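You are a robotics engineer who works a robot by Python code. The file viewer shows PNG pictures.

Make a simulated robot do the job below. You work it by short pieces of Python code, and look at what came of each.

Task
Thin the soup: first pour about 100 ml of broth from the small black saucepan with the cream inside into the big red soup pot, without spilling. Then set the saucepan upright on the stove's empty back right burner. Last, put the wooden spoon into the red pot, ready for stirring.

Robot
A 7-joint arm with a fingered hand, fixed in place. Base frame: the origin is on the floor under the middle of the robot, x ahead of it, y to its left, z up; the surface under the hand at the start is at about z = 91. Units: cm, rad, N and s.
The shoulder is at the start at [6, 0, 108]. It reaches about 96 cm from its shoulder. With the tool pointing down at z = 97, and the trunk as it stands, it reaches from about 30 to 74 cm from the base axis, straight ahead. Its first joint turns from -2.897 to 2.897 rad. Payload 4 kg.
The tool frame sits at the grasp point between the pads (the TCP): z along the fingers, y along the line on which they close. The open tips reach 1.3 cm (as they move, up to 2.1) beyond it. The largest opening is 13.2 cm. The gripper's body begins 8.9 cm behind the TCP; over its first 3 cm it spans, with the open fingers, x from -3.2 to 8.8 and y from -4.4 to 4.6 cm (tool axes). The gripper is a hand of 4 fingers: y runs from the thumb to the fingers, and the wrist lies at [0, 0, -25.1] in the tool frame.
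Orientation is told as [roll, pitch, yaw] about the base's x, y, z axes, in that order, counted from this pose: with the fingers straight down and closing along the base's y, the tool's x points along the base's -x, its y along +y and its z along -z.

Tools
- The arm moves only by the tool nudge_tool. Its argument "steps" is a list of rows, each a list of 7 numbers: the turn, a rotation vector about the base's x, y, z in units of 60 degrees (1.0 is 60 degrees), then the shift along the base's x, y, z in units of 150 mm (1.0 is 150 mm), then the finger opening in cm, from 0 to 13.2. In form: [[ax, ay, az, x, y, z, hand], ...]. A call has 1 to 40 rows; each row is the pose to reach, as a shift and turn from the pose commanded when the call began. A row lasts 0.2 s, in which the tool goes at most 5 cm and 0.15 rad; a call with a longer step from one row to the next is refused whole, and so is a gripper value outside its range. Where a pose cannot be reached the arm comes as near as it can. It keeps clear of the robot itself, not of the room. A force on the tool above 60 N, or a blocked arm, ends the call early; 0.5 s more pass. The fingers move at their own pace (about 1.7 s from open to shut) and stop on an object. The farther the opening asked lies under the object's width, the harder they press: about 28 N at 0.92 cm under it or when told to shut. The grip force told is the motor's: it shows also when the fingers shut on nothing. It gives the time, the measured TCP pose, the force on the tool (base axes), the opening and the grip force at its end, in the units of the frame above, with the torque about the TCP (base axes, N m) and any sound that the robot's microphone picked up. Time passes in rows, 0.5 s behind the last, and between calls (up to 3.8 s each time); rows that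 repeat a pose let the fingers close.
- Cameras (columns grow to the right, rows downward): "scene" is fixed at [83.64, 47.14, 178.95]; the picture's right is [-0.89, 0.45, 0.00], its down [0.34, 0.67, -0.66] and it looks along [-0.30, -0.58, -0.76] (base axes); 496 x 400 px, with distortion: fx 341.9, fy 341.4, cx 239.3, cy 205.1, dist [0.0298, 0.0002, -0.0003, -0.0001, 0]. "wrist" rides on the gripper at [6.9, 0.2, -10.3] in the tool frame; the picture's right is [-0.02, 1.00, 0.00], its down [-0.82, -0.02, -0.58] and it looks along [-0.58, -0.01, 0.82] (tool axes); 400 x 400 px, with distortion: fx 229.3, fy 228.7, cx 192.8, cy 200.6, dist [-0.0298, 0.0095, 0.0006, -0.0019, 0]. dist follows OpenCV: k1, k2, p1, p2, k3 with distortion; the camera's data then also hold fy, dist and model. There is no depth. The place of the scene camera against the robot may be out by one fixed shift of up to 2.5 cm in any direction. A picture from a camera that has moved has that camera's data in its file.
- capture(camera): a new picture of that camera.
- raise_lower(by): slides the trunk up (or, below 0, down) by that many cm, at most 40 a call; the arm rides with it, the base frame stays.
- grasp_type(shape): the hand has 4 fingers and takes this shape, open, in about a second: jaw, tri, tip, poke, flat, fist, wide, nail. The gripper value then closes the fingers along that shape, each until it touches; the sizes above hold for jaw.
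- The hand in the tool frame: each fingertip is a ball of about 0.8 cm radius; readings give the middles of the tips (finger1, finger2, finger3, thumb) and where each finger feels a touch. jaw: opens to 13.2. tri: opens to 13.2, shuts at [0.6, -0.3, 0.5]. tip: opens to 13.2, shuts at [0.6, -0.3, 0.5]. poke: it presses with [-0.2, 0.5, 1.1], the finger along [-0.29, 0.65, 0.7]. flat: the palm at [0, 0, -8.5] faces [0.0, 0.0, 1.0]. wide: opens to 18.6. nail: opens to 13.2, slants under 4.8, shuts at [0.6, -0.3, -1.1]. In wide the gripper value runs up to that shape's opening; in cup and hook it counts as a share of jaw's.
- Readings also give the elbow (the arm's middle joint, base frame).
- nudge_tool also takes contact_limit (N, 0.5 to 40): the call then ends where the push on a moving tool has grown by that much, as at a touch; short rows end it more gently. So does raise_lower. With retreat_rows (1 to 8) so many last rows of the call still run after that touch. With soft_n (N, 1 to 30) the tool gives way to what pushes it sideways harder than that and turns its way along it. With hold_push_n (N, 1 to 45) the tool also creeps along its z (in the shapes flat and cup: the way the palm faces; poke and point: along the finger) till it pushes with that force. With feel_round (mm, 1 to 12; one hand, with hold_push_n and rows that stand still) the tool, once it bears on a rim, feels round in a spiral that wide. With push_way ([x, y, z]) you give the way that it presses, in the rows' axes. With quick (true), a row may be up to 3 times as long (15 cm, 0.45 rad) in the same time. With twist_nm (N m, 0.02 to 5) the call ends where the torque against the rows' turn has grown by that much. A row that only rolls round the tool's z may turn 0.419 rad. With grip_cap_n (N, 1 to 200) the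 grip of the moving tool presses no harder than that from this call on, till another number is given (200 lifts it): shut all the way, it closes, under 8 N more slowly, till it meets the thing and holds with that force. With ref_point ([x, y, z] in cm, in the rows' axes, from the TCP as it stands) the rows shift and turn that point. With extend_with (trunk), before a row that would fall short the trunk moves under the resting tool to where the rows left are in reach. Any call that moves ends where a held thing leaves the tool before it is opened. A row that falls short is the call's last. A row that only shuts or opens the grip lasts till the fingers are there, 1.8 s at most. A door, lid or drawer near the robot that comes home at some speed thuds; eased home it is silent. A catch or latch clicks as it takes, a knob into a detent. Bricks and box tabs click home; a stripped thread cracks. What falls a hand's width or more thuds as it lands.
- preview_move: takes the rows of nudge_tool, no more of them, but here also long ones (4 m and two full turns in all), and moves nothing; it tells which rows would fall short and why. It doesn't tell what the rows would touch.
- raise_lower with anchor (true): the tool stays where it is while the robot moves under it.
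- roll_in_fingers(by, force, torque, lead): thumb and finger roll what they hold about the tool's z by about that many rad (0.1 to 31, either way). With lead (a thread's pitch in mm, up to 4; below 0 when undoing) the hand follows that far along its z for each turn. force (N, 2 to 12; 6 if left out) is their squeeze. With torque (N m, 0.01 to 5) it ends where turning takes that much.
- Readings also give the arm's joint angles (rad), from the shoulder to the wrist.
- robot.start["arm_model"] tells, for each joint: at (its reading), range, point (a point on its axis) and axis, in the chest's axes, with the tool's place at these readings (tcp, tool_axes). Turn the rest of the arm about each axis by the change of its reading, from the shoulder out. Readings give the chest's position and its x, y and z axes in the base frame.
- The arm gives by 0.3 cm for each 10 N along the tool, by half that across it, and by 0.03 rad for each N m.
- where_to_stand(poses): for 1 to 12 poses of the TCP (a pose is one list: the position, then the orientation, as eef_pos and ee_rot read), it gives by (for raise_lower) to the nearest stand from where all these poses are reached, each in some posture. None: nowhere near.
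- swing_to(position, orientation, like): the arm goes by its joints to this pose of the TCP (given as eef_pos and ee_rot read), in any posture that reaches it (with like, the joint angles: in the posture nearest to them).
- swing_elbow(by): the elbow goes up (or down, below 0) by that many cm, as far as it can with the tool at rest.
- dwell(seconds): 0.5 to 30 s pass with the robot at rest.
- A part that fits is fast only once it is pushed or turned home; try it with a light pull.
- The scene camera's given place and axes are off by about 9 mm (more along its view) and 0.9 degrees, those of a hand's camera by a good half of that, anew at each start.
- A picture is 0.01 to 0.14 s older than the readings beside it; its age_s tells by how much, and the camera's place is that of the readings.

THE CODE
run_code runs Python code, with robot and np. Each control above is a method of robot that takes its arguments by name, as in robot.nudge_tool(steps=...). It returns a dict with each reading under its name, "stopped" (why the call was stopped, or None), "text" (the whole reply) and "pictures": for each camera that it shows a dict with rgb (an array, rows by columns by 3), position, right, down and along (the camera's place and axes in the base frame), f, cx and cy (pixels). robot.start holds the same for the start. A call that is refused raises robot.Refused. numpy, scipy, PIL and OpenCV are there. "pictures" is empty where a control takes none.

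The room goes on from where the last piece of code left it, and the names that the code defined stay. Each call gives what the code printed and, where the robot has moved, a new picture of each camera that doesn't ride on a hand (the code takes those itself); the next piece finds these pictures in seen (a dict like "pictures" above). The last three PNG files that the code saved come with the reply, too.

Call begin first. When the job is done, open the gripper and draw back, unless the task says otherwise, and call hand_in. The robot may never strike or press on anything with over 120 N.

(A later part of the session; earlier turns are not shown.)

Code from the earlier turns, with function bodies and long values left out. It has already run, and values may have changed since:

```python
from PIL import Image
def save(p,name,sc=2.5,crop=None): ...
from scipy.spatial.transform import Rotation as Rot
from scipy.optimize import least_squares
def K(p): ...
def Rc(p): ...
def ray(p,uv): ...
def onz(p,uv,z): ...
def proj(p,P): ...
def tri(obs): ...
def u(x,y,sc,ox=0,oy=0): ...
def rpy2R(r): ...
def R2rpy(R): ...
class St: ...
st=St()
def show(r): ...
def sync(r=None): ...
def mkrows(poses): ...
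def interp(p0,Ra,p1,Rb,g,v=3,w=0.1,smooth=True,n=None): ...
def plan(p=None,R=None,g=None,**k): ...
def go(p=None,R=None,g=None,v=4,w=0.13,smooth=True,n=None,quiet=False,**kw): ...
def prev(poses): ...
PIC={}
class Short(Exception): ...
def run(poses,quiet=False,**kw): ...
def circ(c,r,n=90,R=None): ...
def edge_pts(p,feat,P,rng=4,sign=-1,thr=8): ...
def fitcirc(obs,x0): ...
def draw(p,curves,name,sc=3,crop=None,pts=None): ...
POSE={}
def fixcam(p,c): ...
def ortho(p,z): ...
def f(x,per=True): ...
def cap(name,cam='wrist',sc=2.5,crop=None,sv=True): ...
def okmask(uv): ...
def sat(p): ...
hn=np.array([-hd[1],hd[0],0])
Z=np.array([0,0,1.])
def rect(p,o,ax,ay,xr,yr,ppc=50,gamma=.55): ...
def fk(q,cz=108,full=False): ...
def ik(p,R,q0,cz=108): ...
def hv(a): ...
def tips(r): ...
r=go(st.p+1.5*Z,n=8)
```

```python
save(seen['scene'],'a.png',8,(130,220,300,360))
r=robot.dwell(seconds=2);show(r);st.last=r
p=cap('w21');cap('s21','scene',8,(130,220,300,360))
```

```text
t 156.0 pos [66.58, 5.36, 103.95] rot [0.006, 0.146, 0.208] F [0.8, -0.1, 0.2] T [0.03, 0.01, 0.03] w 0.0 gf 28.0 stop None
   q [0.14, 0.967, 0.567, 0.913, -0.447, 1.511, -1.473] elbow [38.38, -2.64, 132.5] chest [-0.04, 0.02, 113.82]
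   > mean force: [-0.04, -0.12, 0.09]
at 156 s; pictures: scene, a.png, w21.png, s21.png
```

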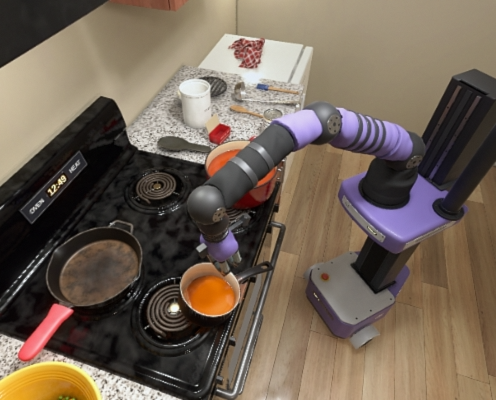

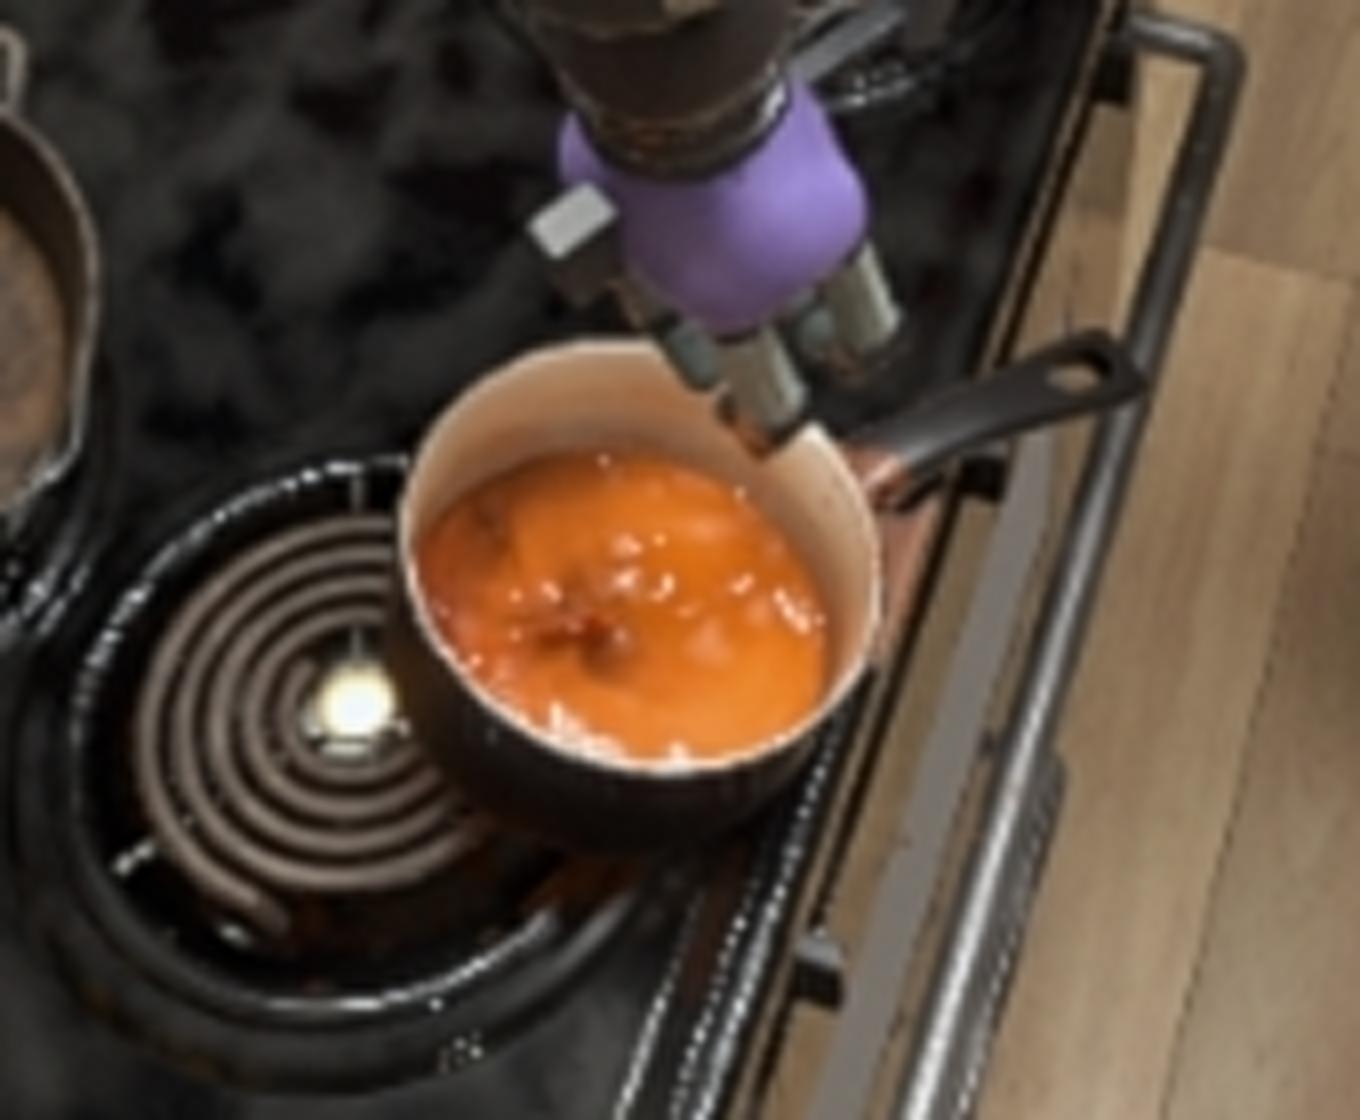

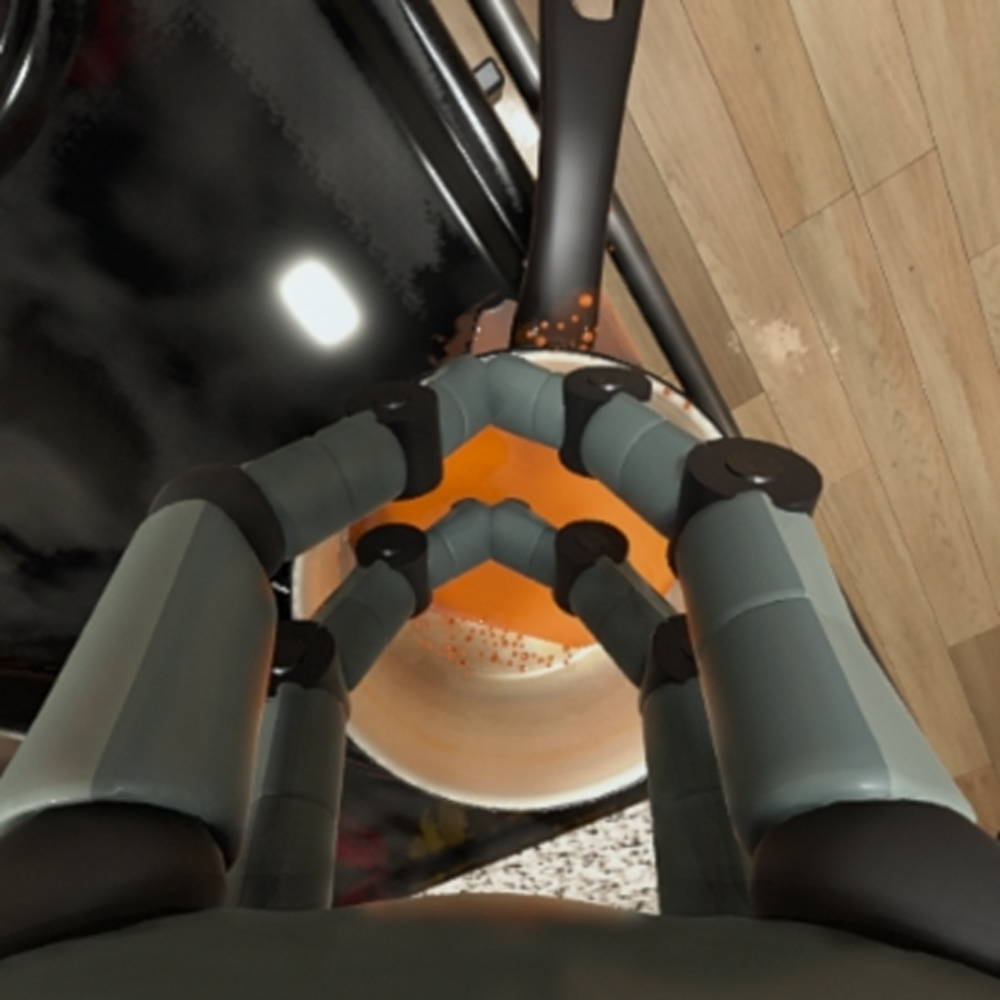

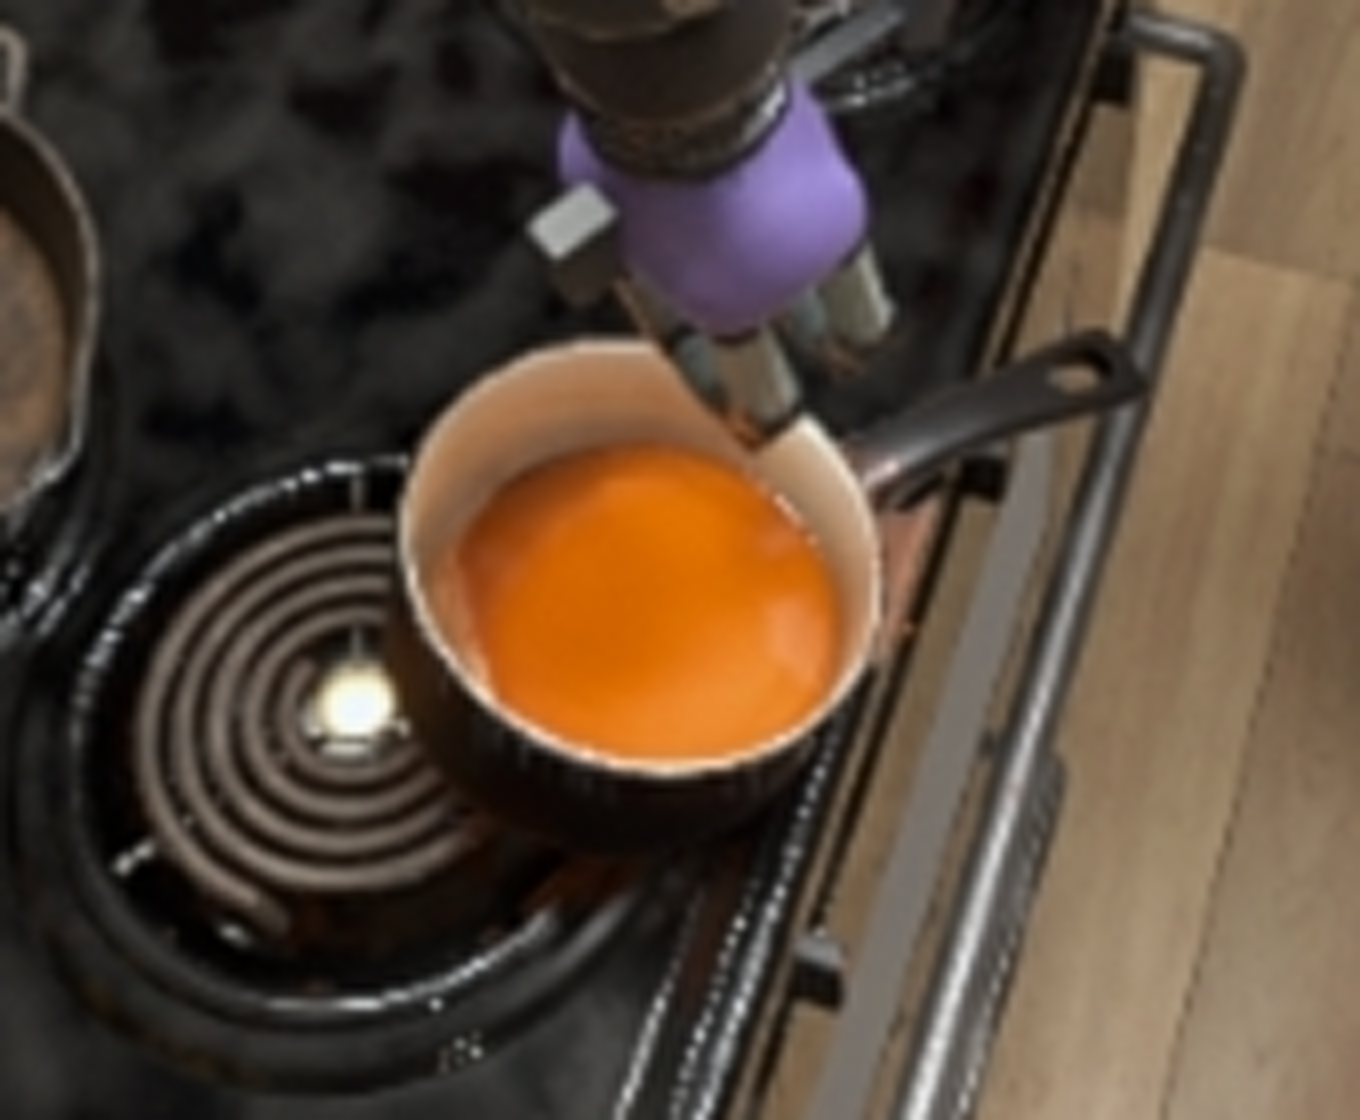

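```python
go(st.p+10*Z,g=0,quiet=True)
go([60,5,116],rpy2R([0,0.1,0.4]),g=13.2,quiet=True);r=robot.dwell(seconds=1);st.last=r
cap('w22');cap('s22','scene',8,(130,220,300,360),sv=False)
go([57,17,108],rpy2R([0,0.0,-1.0]),quiet=True);cap('w23')
go([61,-6,112],rpy2R([0,0.0,1.45]));cap('w24')
```

```text
t 156.7 pos [66.5, 5.34, 104.05] rot [0.006, 0.146, 0.208] F [-0.2, 0.6, -0.4] T [0.02, 0.0, -0.01] w 0.0 gf 27.4 stop stopped in row 2: the held thing left the tool; the commanded pose is now the measured one
   q [0.14, 0.965, 0.564, 0.913, -0.443, 1.511, -1.475] elbow [38.43, -2.61, 132.06] chest [-0.06, 0.02, 113.82]
   > joints allow a turn about the tool's z of: [4.887, -1.745]
   > stopped in row 2: the held thing left the tool; the commanded pose is now the measured one
Traceback (most recent call last):
  File "code20", line 2, in <module>
    go(st.p+10*Z,g=0,quiet=True)
    ~~^^^^^^^^^^^^^^^^^^^^^^^^^^
  File "code3", line 45, in go
    return run(plan(p,R,g,v=v,w=w,smooth=smooth,n=n),quiet=quiet,**kw)
  File "code5", line 13, in run
    raise Short(r['stopped'])
Short: stopped in row 2: the held thing left the tool; the commanded pose is now the measured one
at 157 s; pictures: scene
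```

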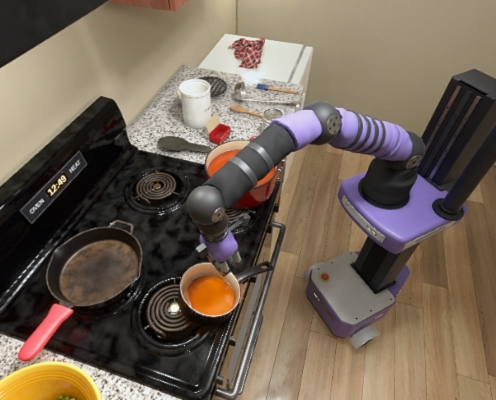

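```python
go(g=1.5,n=2,quiet=True)
go(st.p+10*Z,quiet=True)
go([60,5,116],rpy2R([0,0.1,0.4]),g=13.2,quiet=True);r=robot.dwell(seconds=1);st.last=r
cap('w22');cap('s22','scene',8,(130,220,300,360),sv=False)
go([57,17,110],rpy2R([0,0.0,-1.0]),quiet=True);cap('w23')
go([60,5,116],rpy2R([0,0.0,0.2]),quiet=True)
go([62,-6,113],rpy2R([0,0.0,1.3]));cap('w24')
```

```text
t 171.6 pos [62.25, -5.98, 112.81] rot [0.005, 0.003, 1.303] F [0.1, 0.3, -0.2] T [0.0, -0.02, -0.04] w 13.06 gf 0.0 stop None
   q [0.562, 0.71, 0.833, 1.236, -0.51, 1.408, -2.649] elbow [29.22, -11.5, 140.24] chest [-0.01, 0.01, 113.97]
   > joints allow a turn about the tool's z of: [6.283, -0.524]
at 172 s; pictures: scene, w22.png, w23.png, w24.png
```

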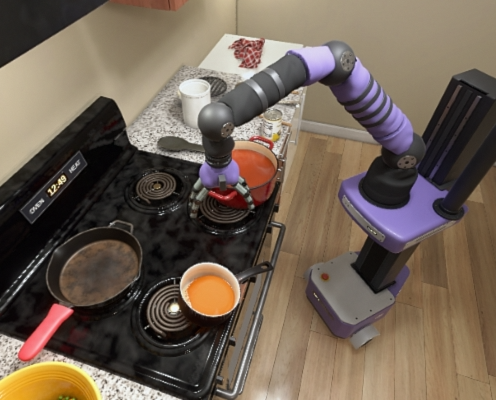

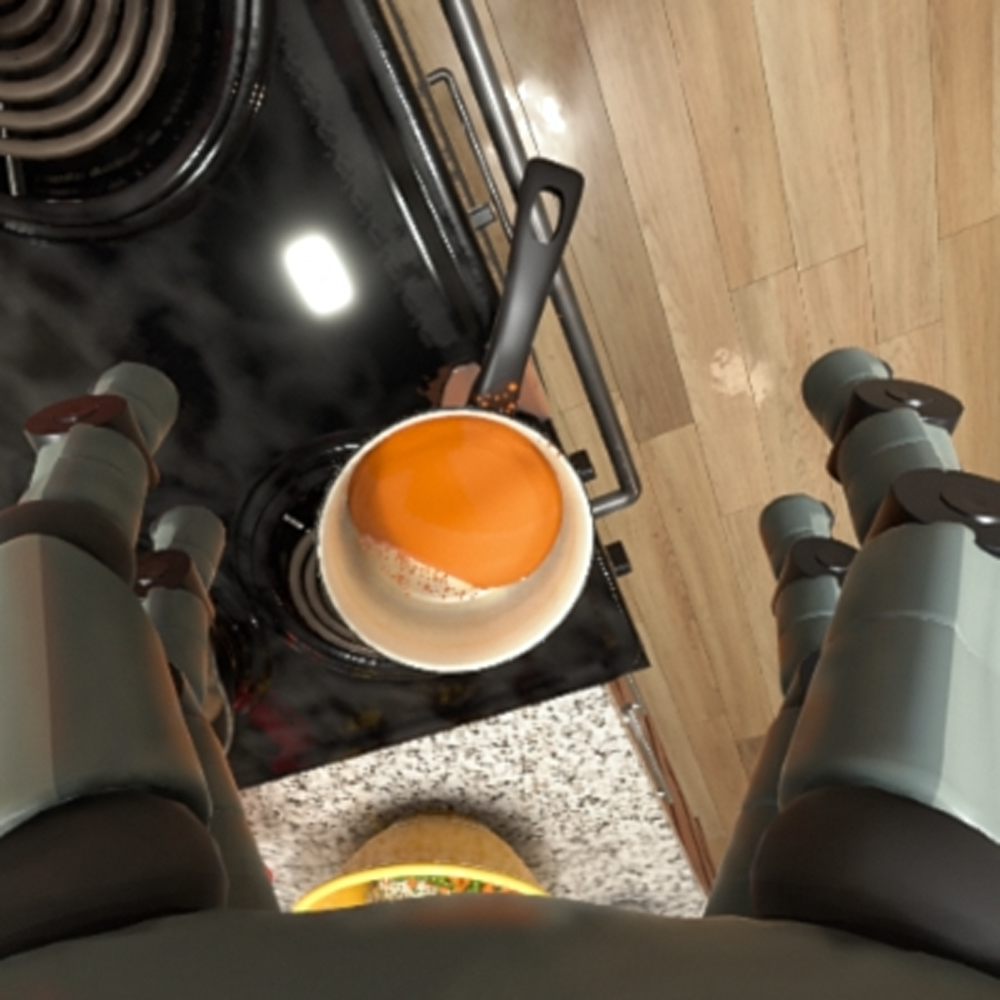

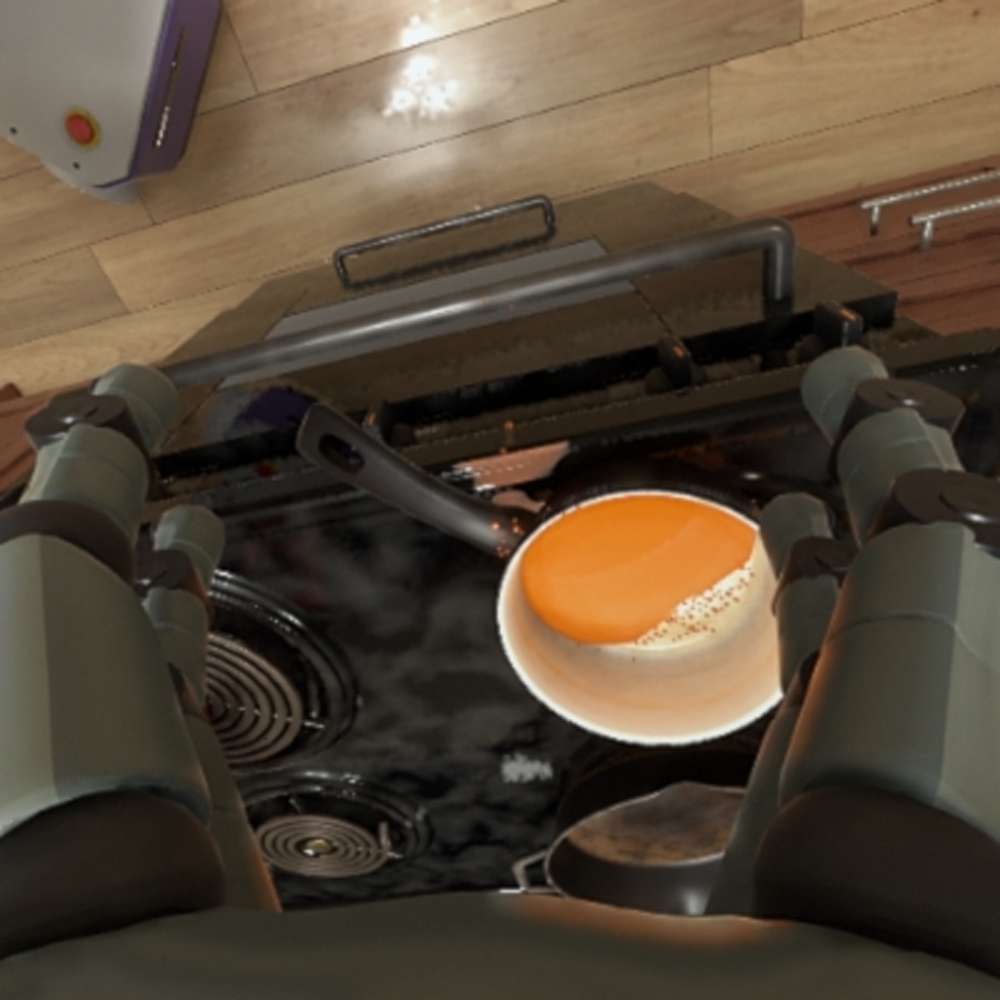

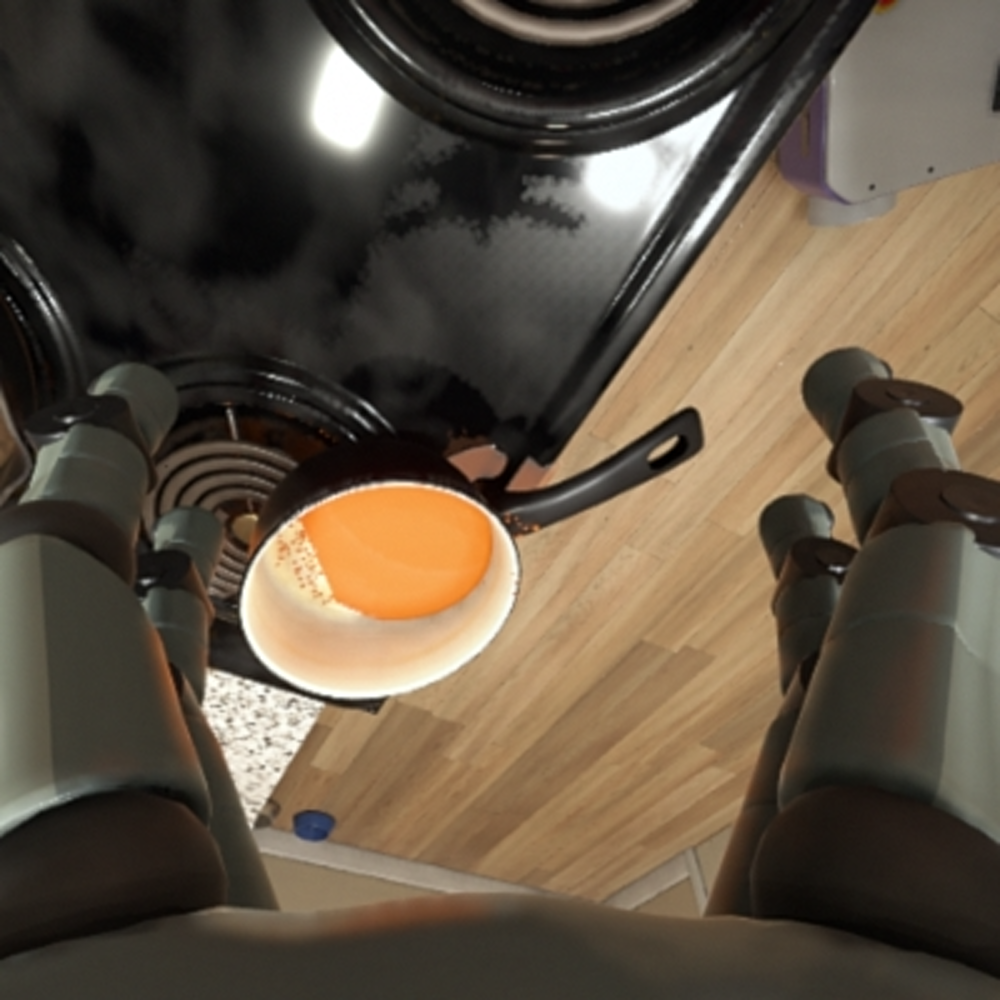

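```python
def onplane(p,uv,c,n):
    d=ray(p,uv);o=np.array(p['position']);return o+d*(((c-o)@n)/(d@n))[:,None]
def nvec(a,b): v=np.array([a,b,1.]);return v/np.linalg.norm(v)
def frame(n,h=np.array([1.,0,0])): x=h-n*(h@n);x/=np.linalg.norm(x);return np.c_[x,np.cross(n,x),n]
def fit3(obs,x0,r=None):
    def f(x):
        n=nvec(x[3],x[4]); return np.concatenate([np.linalg.norm(onplane(p,uv,x[:3],n)-x[:3],axis=1)-(r or x[5]) for p,uv in obs]+[[1e-3*(x[5]-x0[5])]])
    q=least_squares(f,x0,loss='cauchy',f_scale=.08);return q.x,np.median(np.abs(q.fun))
m2={'w22':[(317,540),(455,408),(594,525),(452,671),(360,445),(550,630)],'w23':[(497,610),(640,492),(665,744),(550,710),(540,525)],'w24':[(240,600),(400,482),(521,570),(365,697),(470,660)]}
x,e=fit3([(PIC[k],np.array([u(*q,2.5) for q in v])) for k,v in m2.items()],[71,7,100,-.2,.1,7.8]);print(x,e)
for it in range(2):
    obs=[]
    for k in m2:
        p=PIC[k]; uv,_=edge_pts(p,p['rgb'].astype(float).max(2),circ(x[:3],x[5],R=frame(nvec(*x[3:5]))),3,thr=30); obs.append((p,uv[okmask(uv)]))
    x,e=fit3(obs,x)
print('rim',np.round(x,3).tolist(),e);rim2=x.copy();n2=nvec(*x[3:5]);print('tilt',np.degrees(np.arccos(n2[2])))
H,e=tri([(PIC['w22'],u(546,215,2.5)),(PIC['w23'],u(341,454,2.5)),(PIC['w24'],u(667,451,2.5))]);print('hole',H,e)
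F2=frame(n2,rim2[:3]-H);print(F2,(H-rim2[:3])@F2,Rot.from_matrix(F2).as_euler('xyz'))
Image.fromarray(np.vstack([rect(PIC[k],rim2[:3],F2[:,0],F2[:,1],(-23,-4),(-3.5,3.5)) for k in('w22','w23','w24')])).save('b.png')
# finger geometry in the tool frame
def toolcam(k):
    p=PIC[k];P,R=POSE[k];q=dict(p);q['position']=(p['position']-P)@R
    for a in('right','down','along'): q[a]=np.array(p[a])@R
    return q
TC=toolcam('w16');print({k:TC[k] for k in('position','right','down','along')})
for nm,pts in {'13.2':[(900,397),(965,497)],'5':[(752,386),(905,490)],'2.2':[(658,385),(820,470)],'0':[(607,383),(752,467)]}.items():
    print(nm,onplane(TC,[u(*q,2.5) for q in pts],np.array([2.8,0,0]),np.array([1.,0,0])).round(2).tolist())
```

```text
[ 72.06   8.22 100.41  -0.29   0.08   7.84] 0.026432833923132115
rim [72.037, 8.065, 100.408, -0.312, 0.047, 7.742] 0.041140931672227765
tilt 17.52240140170952
hole [54.89  6.3  95.19] [array([-1.3, -0.4]), array([ 0.4, -0.6]), array([0.5, 0.8])]
[[ 0.95 -0.08 -0.3 ]
 [ 0.1   0.99  0.05]
 [ 0.29 -0.07  0.95]] [-18.01  -0.     0.05] [-0.08 -0.3   0.1 ]
{'position': array([  6.86,   0.29, -10.62]), 'right': array([-0.03,  1.  ,  0.01]), 'down': array([-0.82, -0.02, -0.58]), 'along': array([-0.58, -0.02,  0.82])}
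13.2 [[2.8, 6.85, -2.18], [2.8, 6.0, -4.98]]
5 [[2.8, 4.65, -1.66], [2.8, 5.36, -4.81]]
2.2 [[2.8, 3.09, -1.55], [2.8, 4.54, -4.31]]
0 [[2.8, 2.24, -1.43], [2.8, 3.68, -4.21]]
at 172 s; pictures: b.png
```

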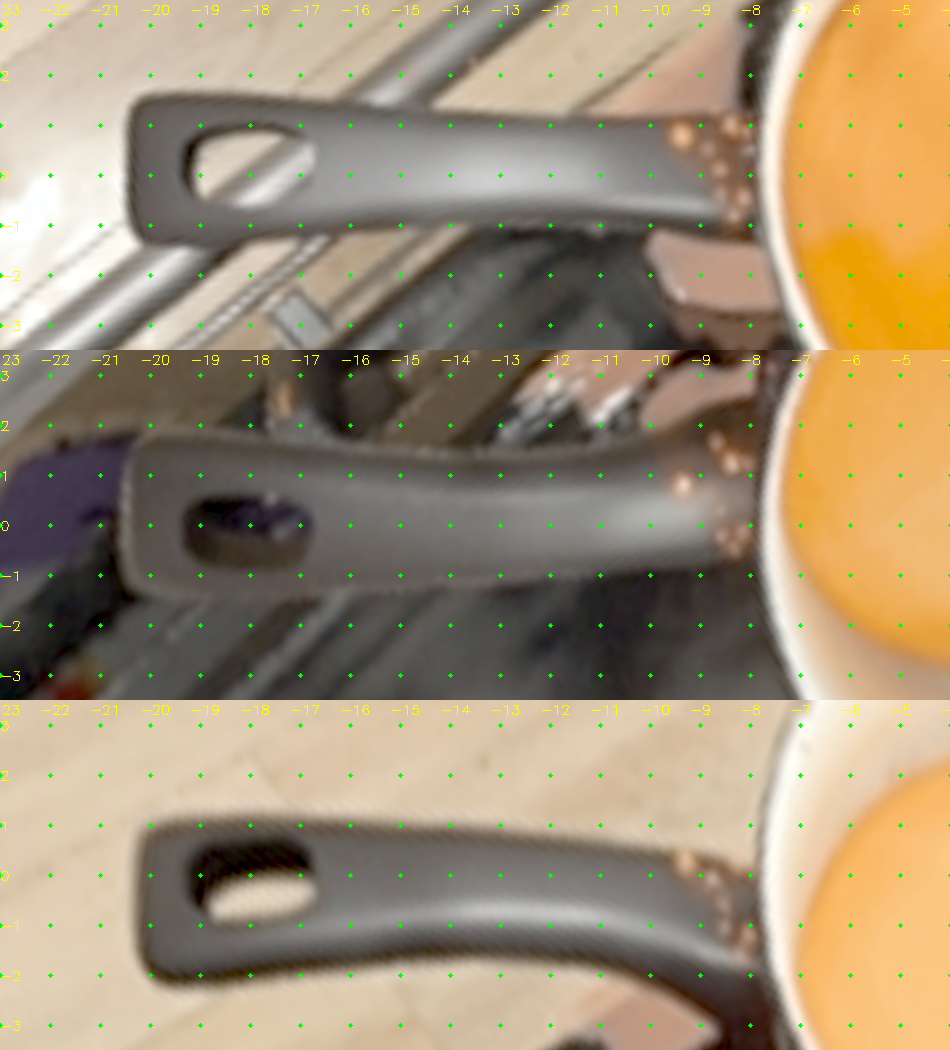

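```python
C2=rim2[:3].copy()
# broth level now: edge points on the wall
bp={'w22':[(562,515),(548,555),(520,582),(347,505),(545,465)],'w23':[(521,575),(535,612),(570,637),(610,644)],'w24':[(491,545),(470,590),(430,614),(390,620)]}
for k,v in bp.items():
    out=[]
    for q in v:
        d=ray(PIC[k],u(*q,2.5))[0];o=PIC[k]['position']
        ts=np.arange(15,45,.02);L=(o+ts[:,None]*d-C2)@F2; g=np.hypot(L[:,0],L[:,1])-(7.55+.1*L[:,2]);i=np.where((g[:-1]<0)&(g[1:]>=0))[0]
        if len(i): out.append(round((o+ts[i[0]]*d)[2],2))
    print(k,out)
print('pot handle corners',tri([(PIC['w5'],u(566,415,2.5)),(PIC['w6'],u(848,150,2.5)),(PIC['w0'],u(697,583,2.5)),(PIC['w1'],u(126,310,2.5))]),tri([(PIC['w5'],u(538,501,2.5)),(PIC['w6'],u(752,310,2.5)),(PIC['w0'],u(618,616,2.5)),(PIC['w1'],u(62,365,2.5))]))
print('skillet helper',onz(PIC['w3'],[u(508,708,2.5),u(518,735,2.5)],97.5))
GAM=np.radians(-93);TILT=np.radians(34);DEP=4.2
def grip_in_pan(gam=GAM,tilt=TILT,dep=DEP):
    ro=hv(gam);tx=hv(gam+np.pi/2);tz=-(np.cos(tilt)*Z+np.sin(tilt)*ro);Rt=np.c_[tx,np.cross(tz,tx),tz]
    return 7.04*ro-dep*Z-.5*tz,Rt
gp,gR=grip_in_pan()
def tool_from_pan(C,F): return C+F@gp,F@gR
Pw,Rw=tool_from_pan(C2,F2);print(Pw,R2rpy(Rw))
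print('tips shut',Pw+np.array([[1.8,.9,.5],[-1.8,.9,.5],[-1.8,-.9,.5],[1.8,-.9,.5]])@Rw.T)
def Rz(a): return Rot.from_rotvec([0,0,a]).as_matrix()
def panF(gw,tilt=0): return Rot.from_rotvec(hv(gw-np.pi/2)*tilt).as_matrix()@Rz(gw-GAM)
q,e=ik(Pw,Rw,np.array([.2,.6,0,1.3,0,1.3,1.9]),114);print('pick',q,e,fk(q,114,True)[2][5])
for nm,C,gw,t in [('lift',[68,3,113],267,0),('mid',[55,-10,116],245,0),('pot',[40,-30,116],220,0),('pour',[41,-29,114],220,58),('over',[71.7,-39.7,114],185,0),('place',[71.7,-39.7,100.7],185,0)]:
    P,R=tool_from_pan(np.array(C,float),panF(np.radians(gw),np.radians(t)));q,e=ik(P,R,q,114);print(nm,P,q,round(e,2),fk(q,114,True)[2][5])
```

```text
w22 [np.float64(95.94), np.float64(95.71), np.float64(95.36), np.float64(92.5), np.float64(94.96)]
w23 [np.float64(95.06), np.float64(95.06), np.float64(94.88), np.float64(94.47)]
w24 [np.float64(94.9), np.float64(94.96), np.float64(95.04), np.float64(95.0)]
pot handle corners (array([ 56.69, -14.79, 104.09]), [array([-0.9, -1.8]), array([1.4, 5.2]), array([0.3, 0.2]), array([-0.8, -2.1])]) (array([ 60.32, -20.33, 103.73]), [array([ 0.2, -1. ]), array([ 0.4, -0.5]), array([-0.4, -0.3]), array([-1. ,  1.1])])
skillet helper [[ 85.13 -23.5   97.5 ]
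 [ 89.24 -27.76  97.5 ]]
[73.39  0.59 97.22] [-0.53  0.3  -3.09]
tips shut [[75.39  0.17 96.9 ]
 [71.96 -0.   95.83]
 [71.61  1.53 96.71]
 [75.05  1.7  97.77]]
pick [0.44 1.02 0.49 1.14 0.22 0.91 1.11] 0.0001541310025483504 [ 67.63 -12.5  117.88]
lift [ 67.62  -4.31 109.21] [0.49 0.91 0.45 0.96 0.24 1.42 1.39] 0.0 [ 66.89 -18.35 130.04]
mid [ 51.91 -16.63 112.21] [0.88 0.45 0.33 1.65 0.48 1.19 1.23] 0.0 [ 45.97 -29.38 133.04]
pot [ 34.39 -34.7  112.21] [1.28 0.38 0.11 1.74 0.55 1.26 1.04] 0.0 [ 23.63 -43.75 133.04]
pour [ 35.57 -33.56 118.2 ] [ 0.71  0.28  0.1   1.63 -0.44  1.37  1.96] 0.0 [ 43.4  -27.   141.16]
over [ 64.41 -40.34 110.21] [0.95 0.79 0.37 1.13 0.21 0.85 2.21] 0.0 [ 50.4  -41.57 131.04]
place [ 64.41 -40.34  96.91] [0.98 0.95 0.41 1.26 0.22 0.58 2.1 ] 0.0 [ 50.4  -41.57 117.74]
at 172 s; pictures: none, as the robot has not moved
```

```python
go([62,-4,118],rpy2R([0,0,0]),g=4.5,quiet=True)
go([64,-3,118],rpy2R([0,0,-1.6]),quiet=True)
go([66,-2,116],rpy2R([-.2,0.1,-3.0]),quiet=True)
wdir=F2@(np.cos(.1)*Z+np.sin(.1)*hv(GAM))
pl=plan(Pw+10*wdir,Rw,v=2,w=.08);prev(pl);run(pl)
r=robot.dwell(seconds=10);st.last=r;print(r['mean force'])
p=cap('w25',sv=False)
draw(p,[circ(C2,7.74,R=F2)],'a.png',2.5);cap('s25','scene',7,(130,180,310,360))
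```

```text
every row is in reach
fingertips at the last pose, as now bent (base frame): [[72.9, -2.2, 105.4], [69.5, -2.3, 104.3], [68.3, 2.8, 107.2], [71.8, 3.0, 108.3]]
t 185.1 pos [70.51, 0.1, 106.59] rot [-0.531, 0.298, -3.092] F [-0.9, -0.5, 0.7] T [0.0, -0.02, 0.0] w 4.42 gf 0.1 stop None
   q [0.332, 0.785, 0.209, 1.216, 0.504, 1.065, 1.018] elbow [33.5, -8.67, 137.21] chest [-0.02, 0.07, 113.84]
   > joints allow a turn about the tool's z of: [2.094, -4.712]
[-0.04, -0.05, 0.05]
at 195 s; pictures: scene, a.png, s25.png
```

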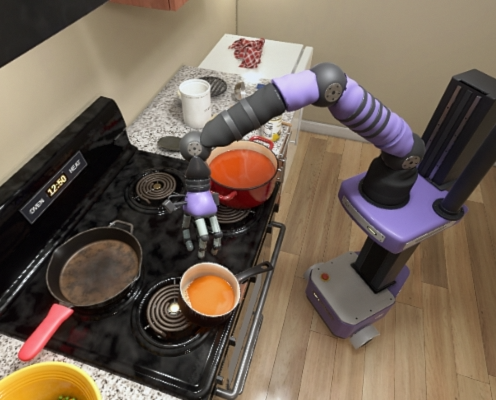

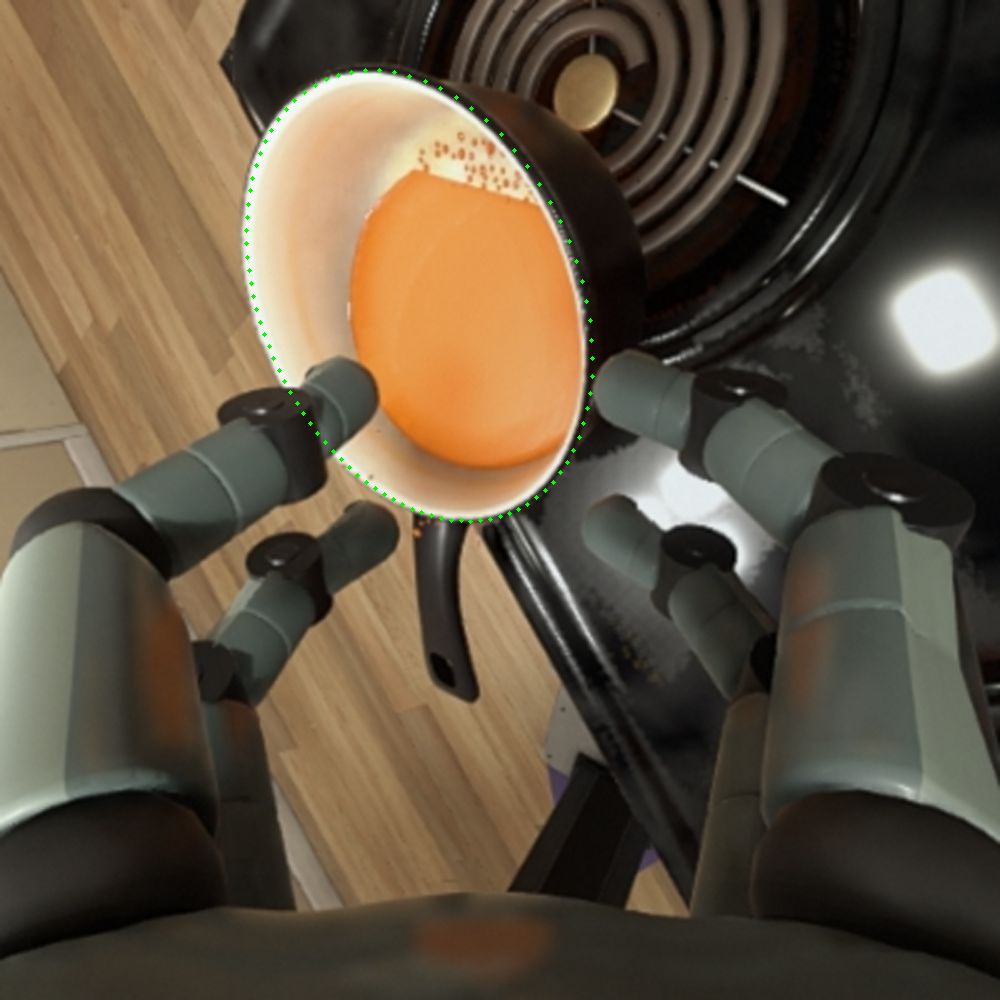

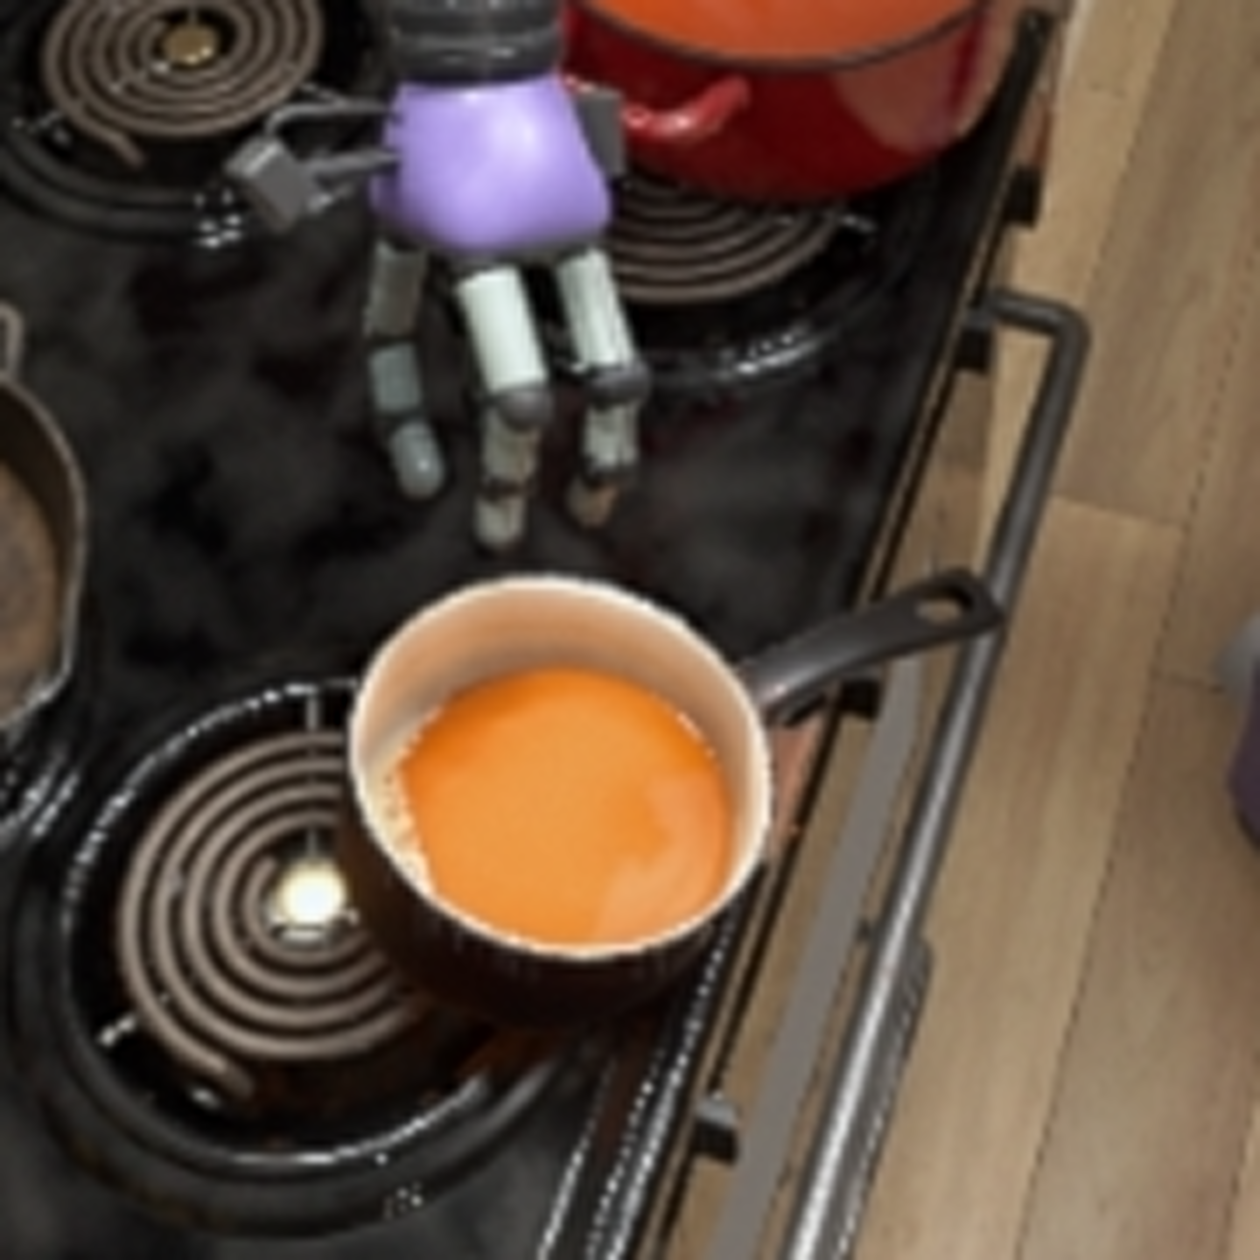

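```python
print(st.p, st.last['eef_pos'])
draw(PIC['w25'],[circ(C2-F2[:,2]*d,r_,R=F2) for d,r_ in((4.6,7.35),(6,7.2))],'a.png',6,(140,10,290,200))
r=go(Pw+4*wdir,v=1,contact_limit=3,smooth=False);print(st.p)
cap('w26',sv=False)
if not r['stopped']:
    r=go(Pw,v=.6,contact_limit=3,smooth=False);print(st.p)
r=robot.dwell(seconds=1);st.last=r;show(r)
p=cap('w27',sv=False);draw(p,[circ(C2,7.74,R=F2)],'b.png',2.5);cap('s27','scene',8,(150,190,300,340))
T=(tips(r)-C2)@F2;print(T,np.hypot(T[:,0],T[:,1]))
```

```text
[ 70.46   0.04 106.76] [70.51, 0.05, 106.61]
t 197.9 pos [72.31, 0.45, 100.82] rot [-0.531, 0.298, -3.092] F [-0.7, -0.1, 0.2] T [0.0, 0.02, -0.03] w 4.42 gf 0.2 stop None
   q [0.316, 0.895, 0.209, 1.183, 0.51, 0.995, 0.979] elbow [35.74, -8.86, 134.23] chest [-0.01, 0.05, 113.84]
   > joints allow a turn about the tool's z of: [2.269, -4.712]
[ 72.21   0.37 101.03]
t 200.0 pos [73.44, 0.63, 97.22] rot [-0.531, 0.298, -3.092] F [-0.2, 0.7, 0.0] T [0.01, 0.05, -0.03] w 4.42 gf 0.2 stop None
   q [0.304, 0.981, 0.208, 1.134, 0.511, 0.963, 0.96] elbow [37.46, -9.24, 131.04] chest [-0.02, 0.05, 113.84]
   > joints allow a turn about the tool's z of: [2.269, -4.712]
[73.39  0.59 97.22]
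t 201.0 pos [73.43, 0.63, 97.22] rot [-0.531, 0.298, -3.092] F [0.6, -0.9, 0.1] T [-0.04, 0.01, -0.01] w 4.42 gf 0.0 stop None
   q [0.304, 0.981, 0.208, 1.134, 0.511, 0.962, 0.96] elbow [37.46, -9.24, 131.04] chest [-0.02, 0.05, 113.84]
   > mean force: [0.08, 0.04, 0.19]
[[ 1.4  -9.7  -5.91]
 [-2.25 -9.39 -5.88]
 [-2.02 -4.37 -2.5 ]
 [ 1.65 -4.62 -2.49]] [9.8  9.65 4.82 4.91]
at 201 s; pictures: scene, a.png, b.png, s27.png
```

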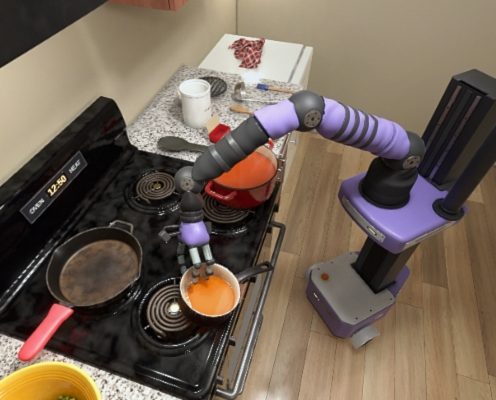

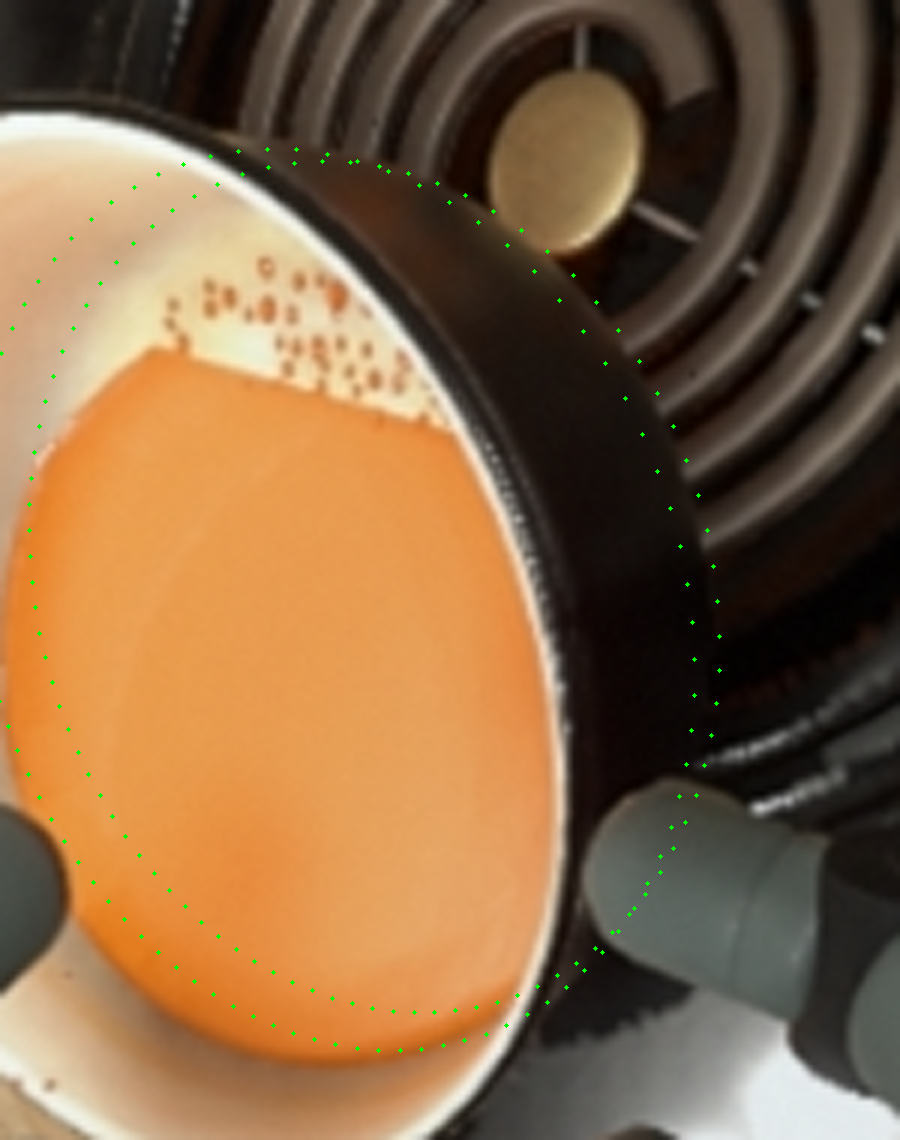

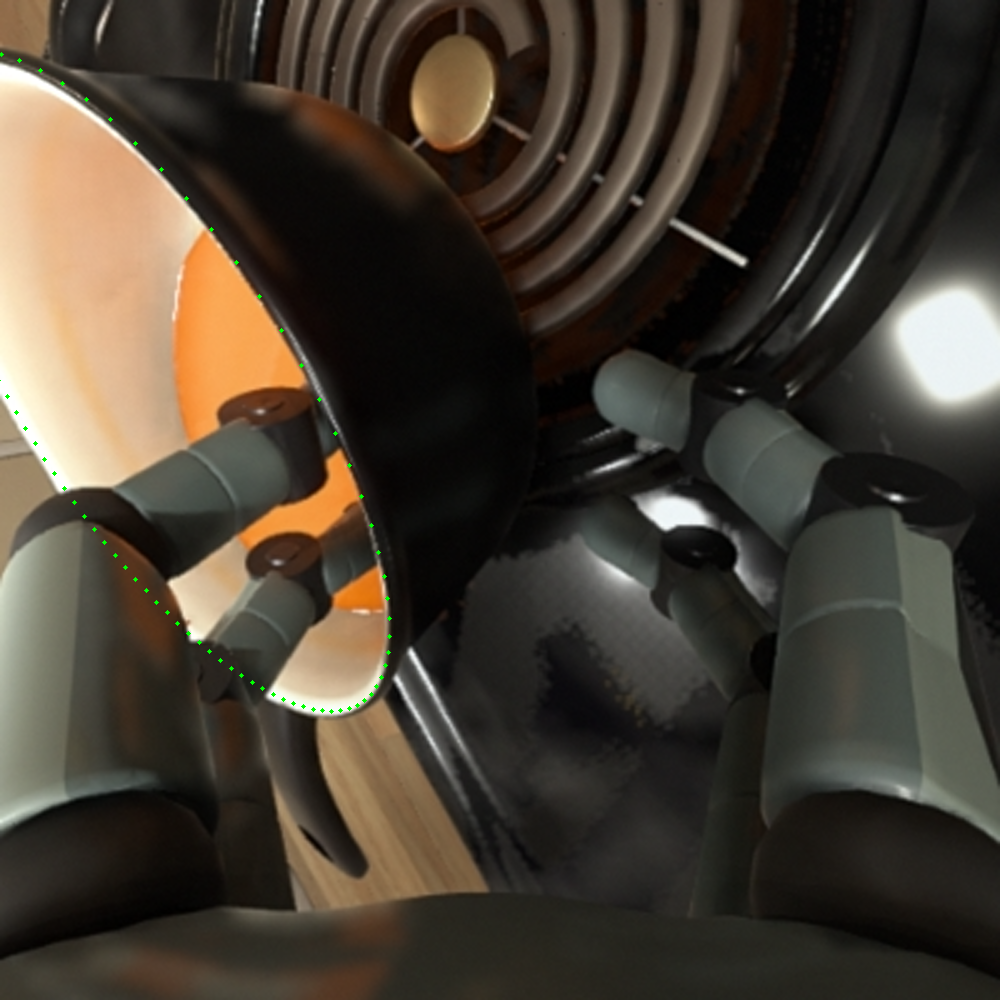

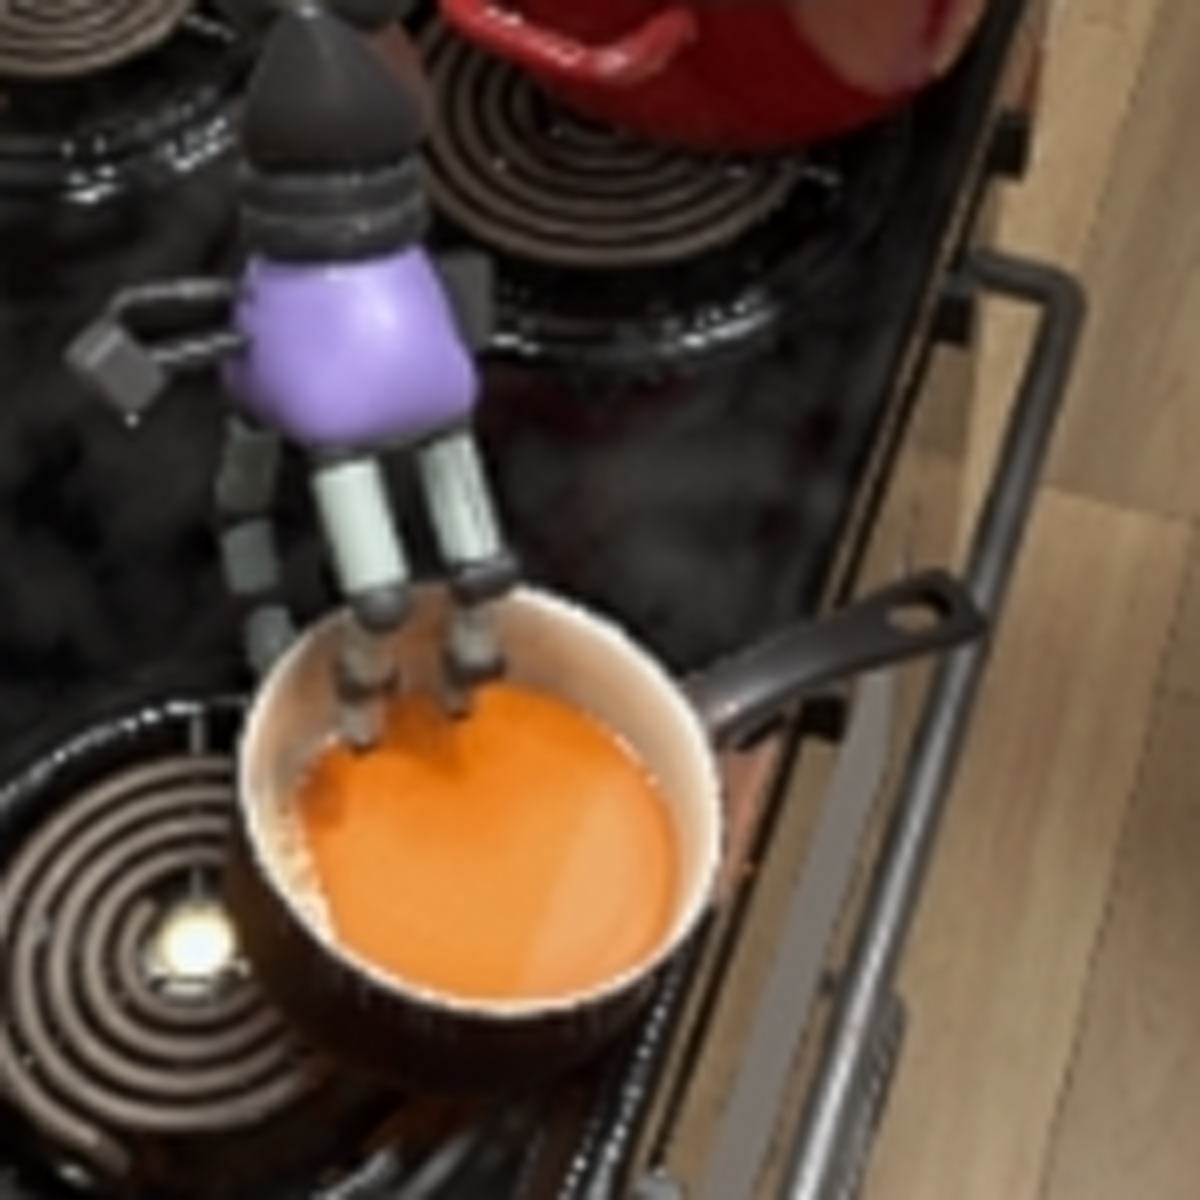

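```python
r=run([(st.p,st.R,g) for g in (3.8,3.2,2.6,2.0,1.6,1.2,1.2)]);print(r['fingertips'])
r=run([(st.p,st.R,g) for g in (.8,.4,0,0,0,0,0)]);print(r['fingertips'])
p=cap('w28',sv=False);draw(p,[circ(C2,7.74,R=F2)],'b.png',2.5);cap('s28','scene',8,(150,190,300,340))
```

```text
t 203.7 pos [73.44, 0.62, 97.22] rot [-0.528, 0.298, -3.091] F [0.0, -0.4, -0.4] T [-0.06, 0.03, -0.05] w 1.23 gf 3.2 stop None
   q [0.302, 0.979, 0.206, 1.136, 0.51, 0.96, 0.962] elbow [37.58, -8.99, 131.08] chest [-0.01, 0.05, 113.84]
   > mean force: [-0.02, -0.06, 0.06]
   > touch: [[1.44, 0.28, 0.95], [-1.73, 0.34, 0.8], [-1.98, -0.33, 0.12], [1.96, -0.62, 0.04]]
   > joints allow a turn about the tool's z of: [2.269, -4.712]
[[1.77, 0.7, 0.36], [-1.77, 0.85, 0.3], [-1.79, -0.91, 0.39], [1.8, -1.17, 0.22]]
t 206.2 pos [73.42, 0.67, 97.22] rot [-0.519, 0.305, -3.089] F [-0.6, 0.2, -0.2] T [-0.45, -0.2, -0.02] w 1.18 gf 27.9 stop None
   q [0.302, 0.97, 0.208, 1.152, 0.51, 0.944, 0.955] elbow [37.46, -8.71, 131.6] chest [0.02, 0.06, 113.84]
   > mean force: [0.13, 0.0, -0.21]
   > touch: [[1.39, 0.37, 1.06], [-1.46, 0.47, 1.0], [-1.92, -0.22, 0.1], [1.92, -0.63, 0.09]]
   > joints allow a turn about the tool's z of: [2.269, -4.712]
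[[1.84, 0.64, 0.25], [-1.77, 0.85, 0.3], [-1.84, -0.7, 0.28], [1.8, -1.08, 0.22]]
at 206 s; pictures: scene, b.png, s28.png
```

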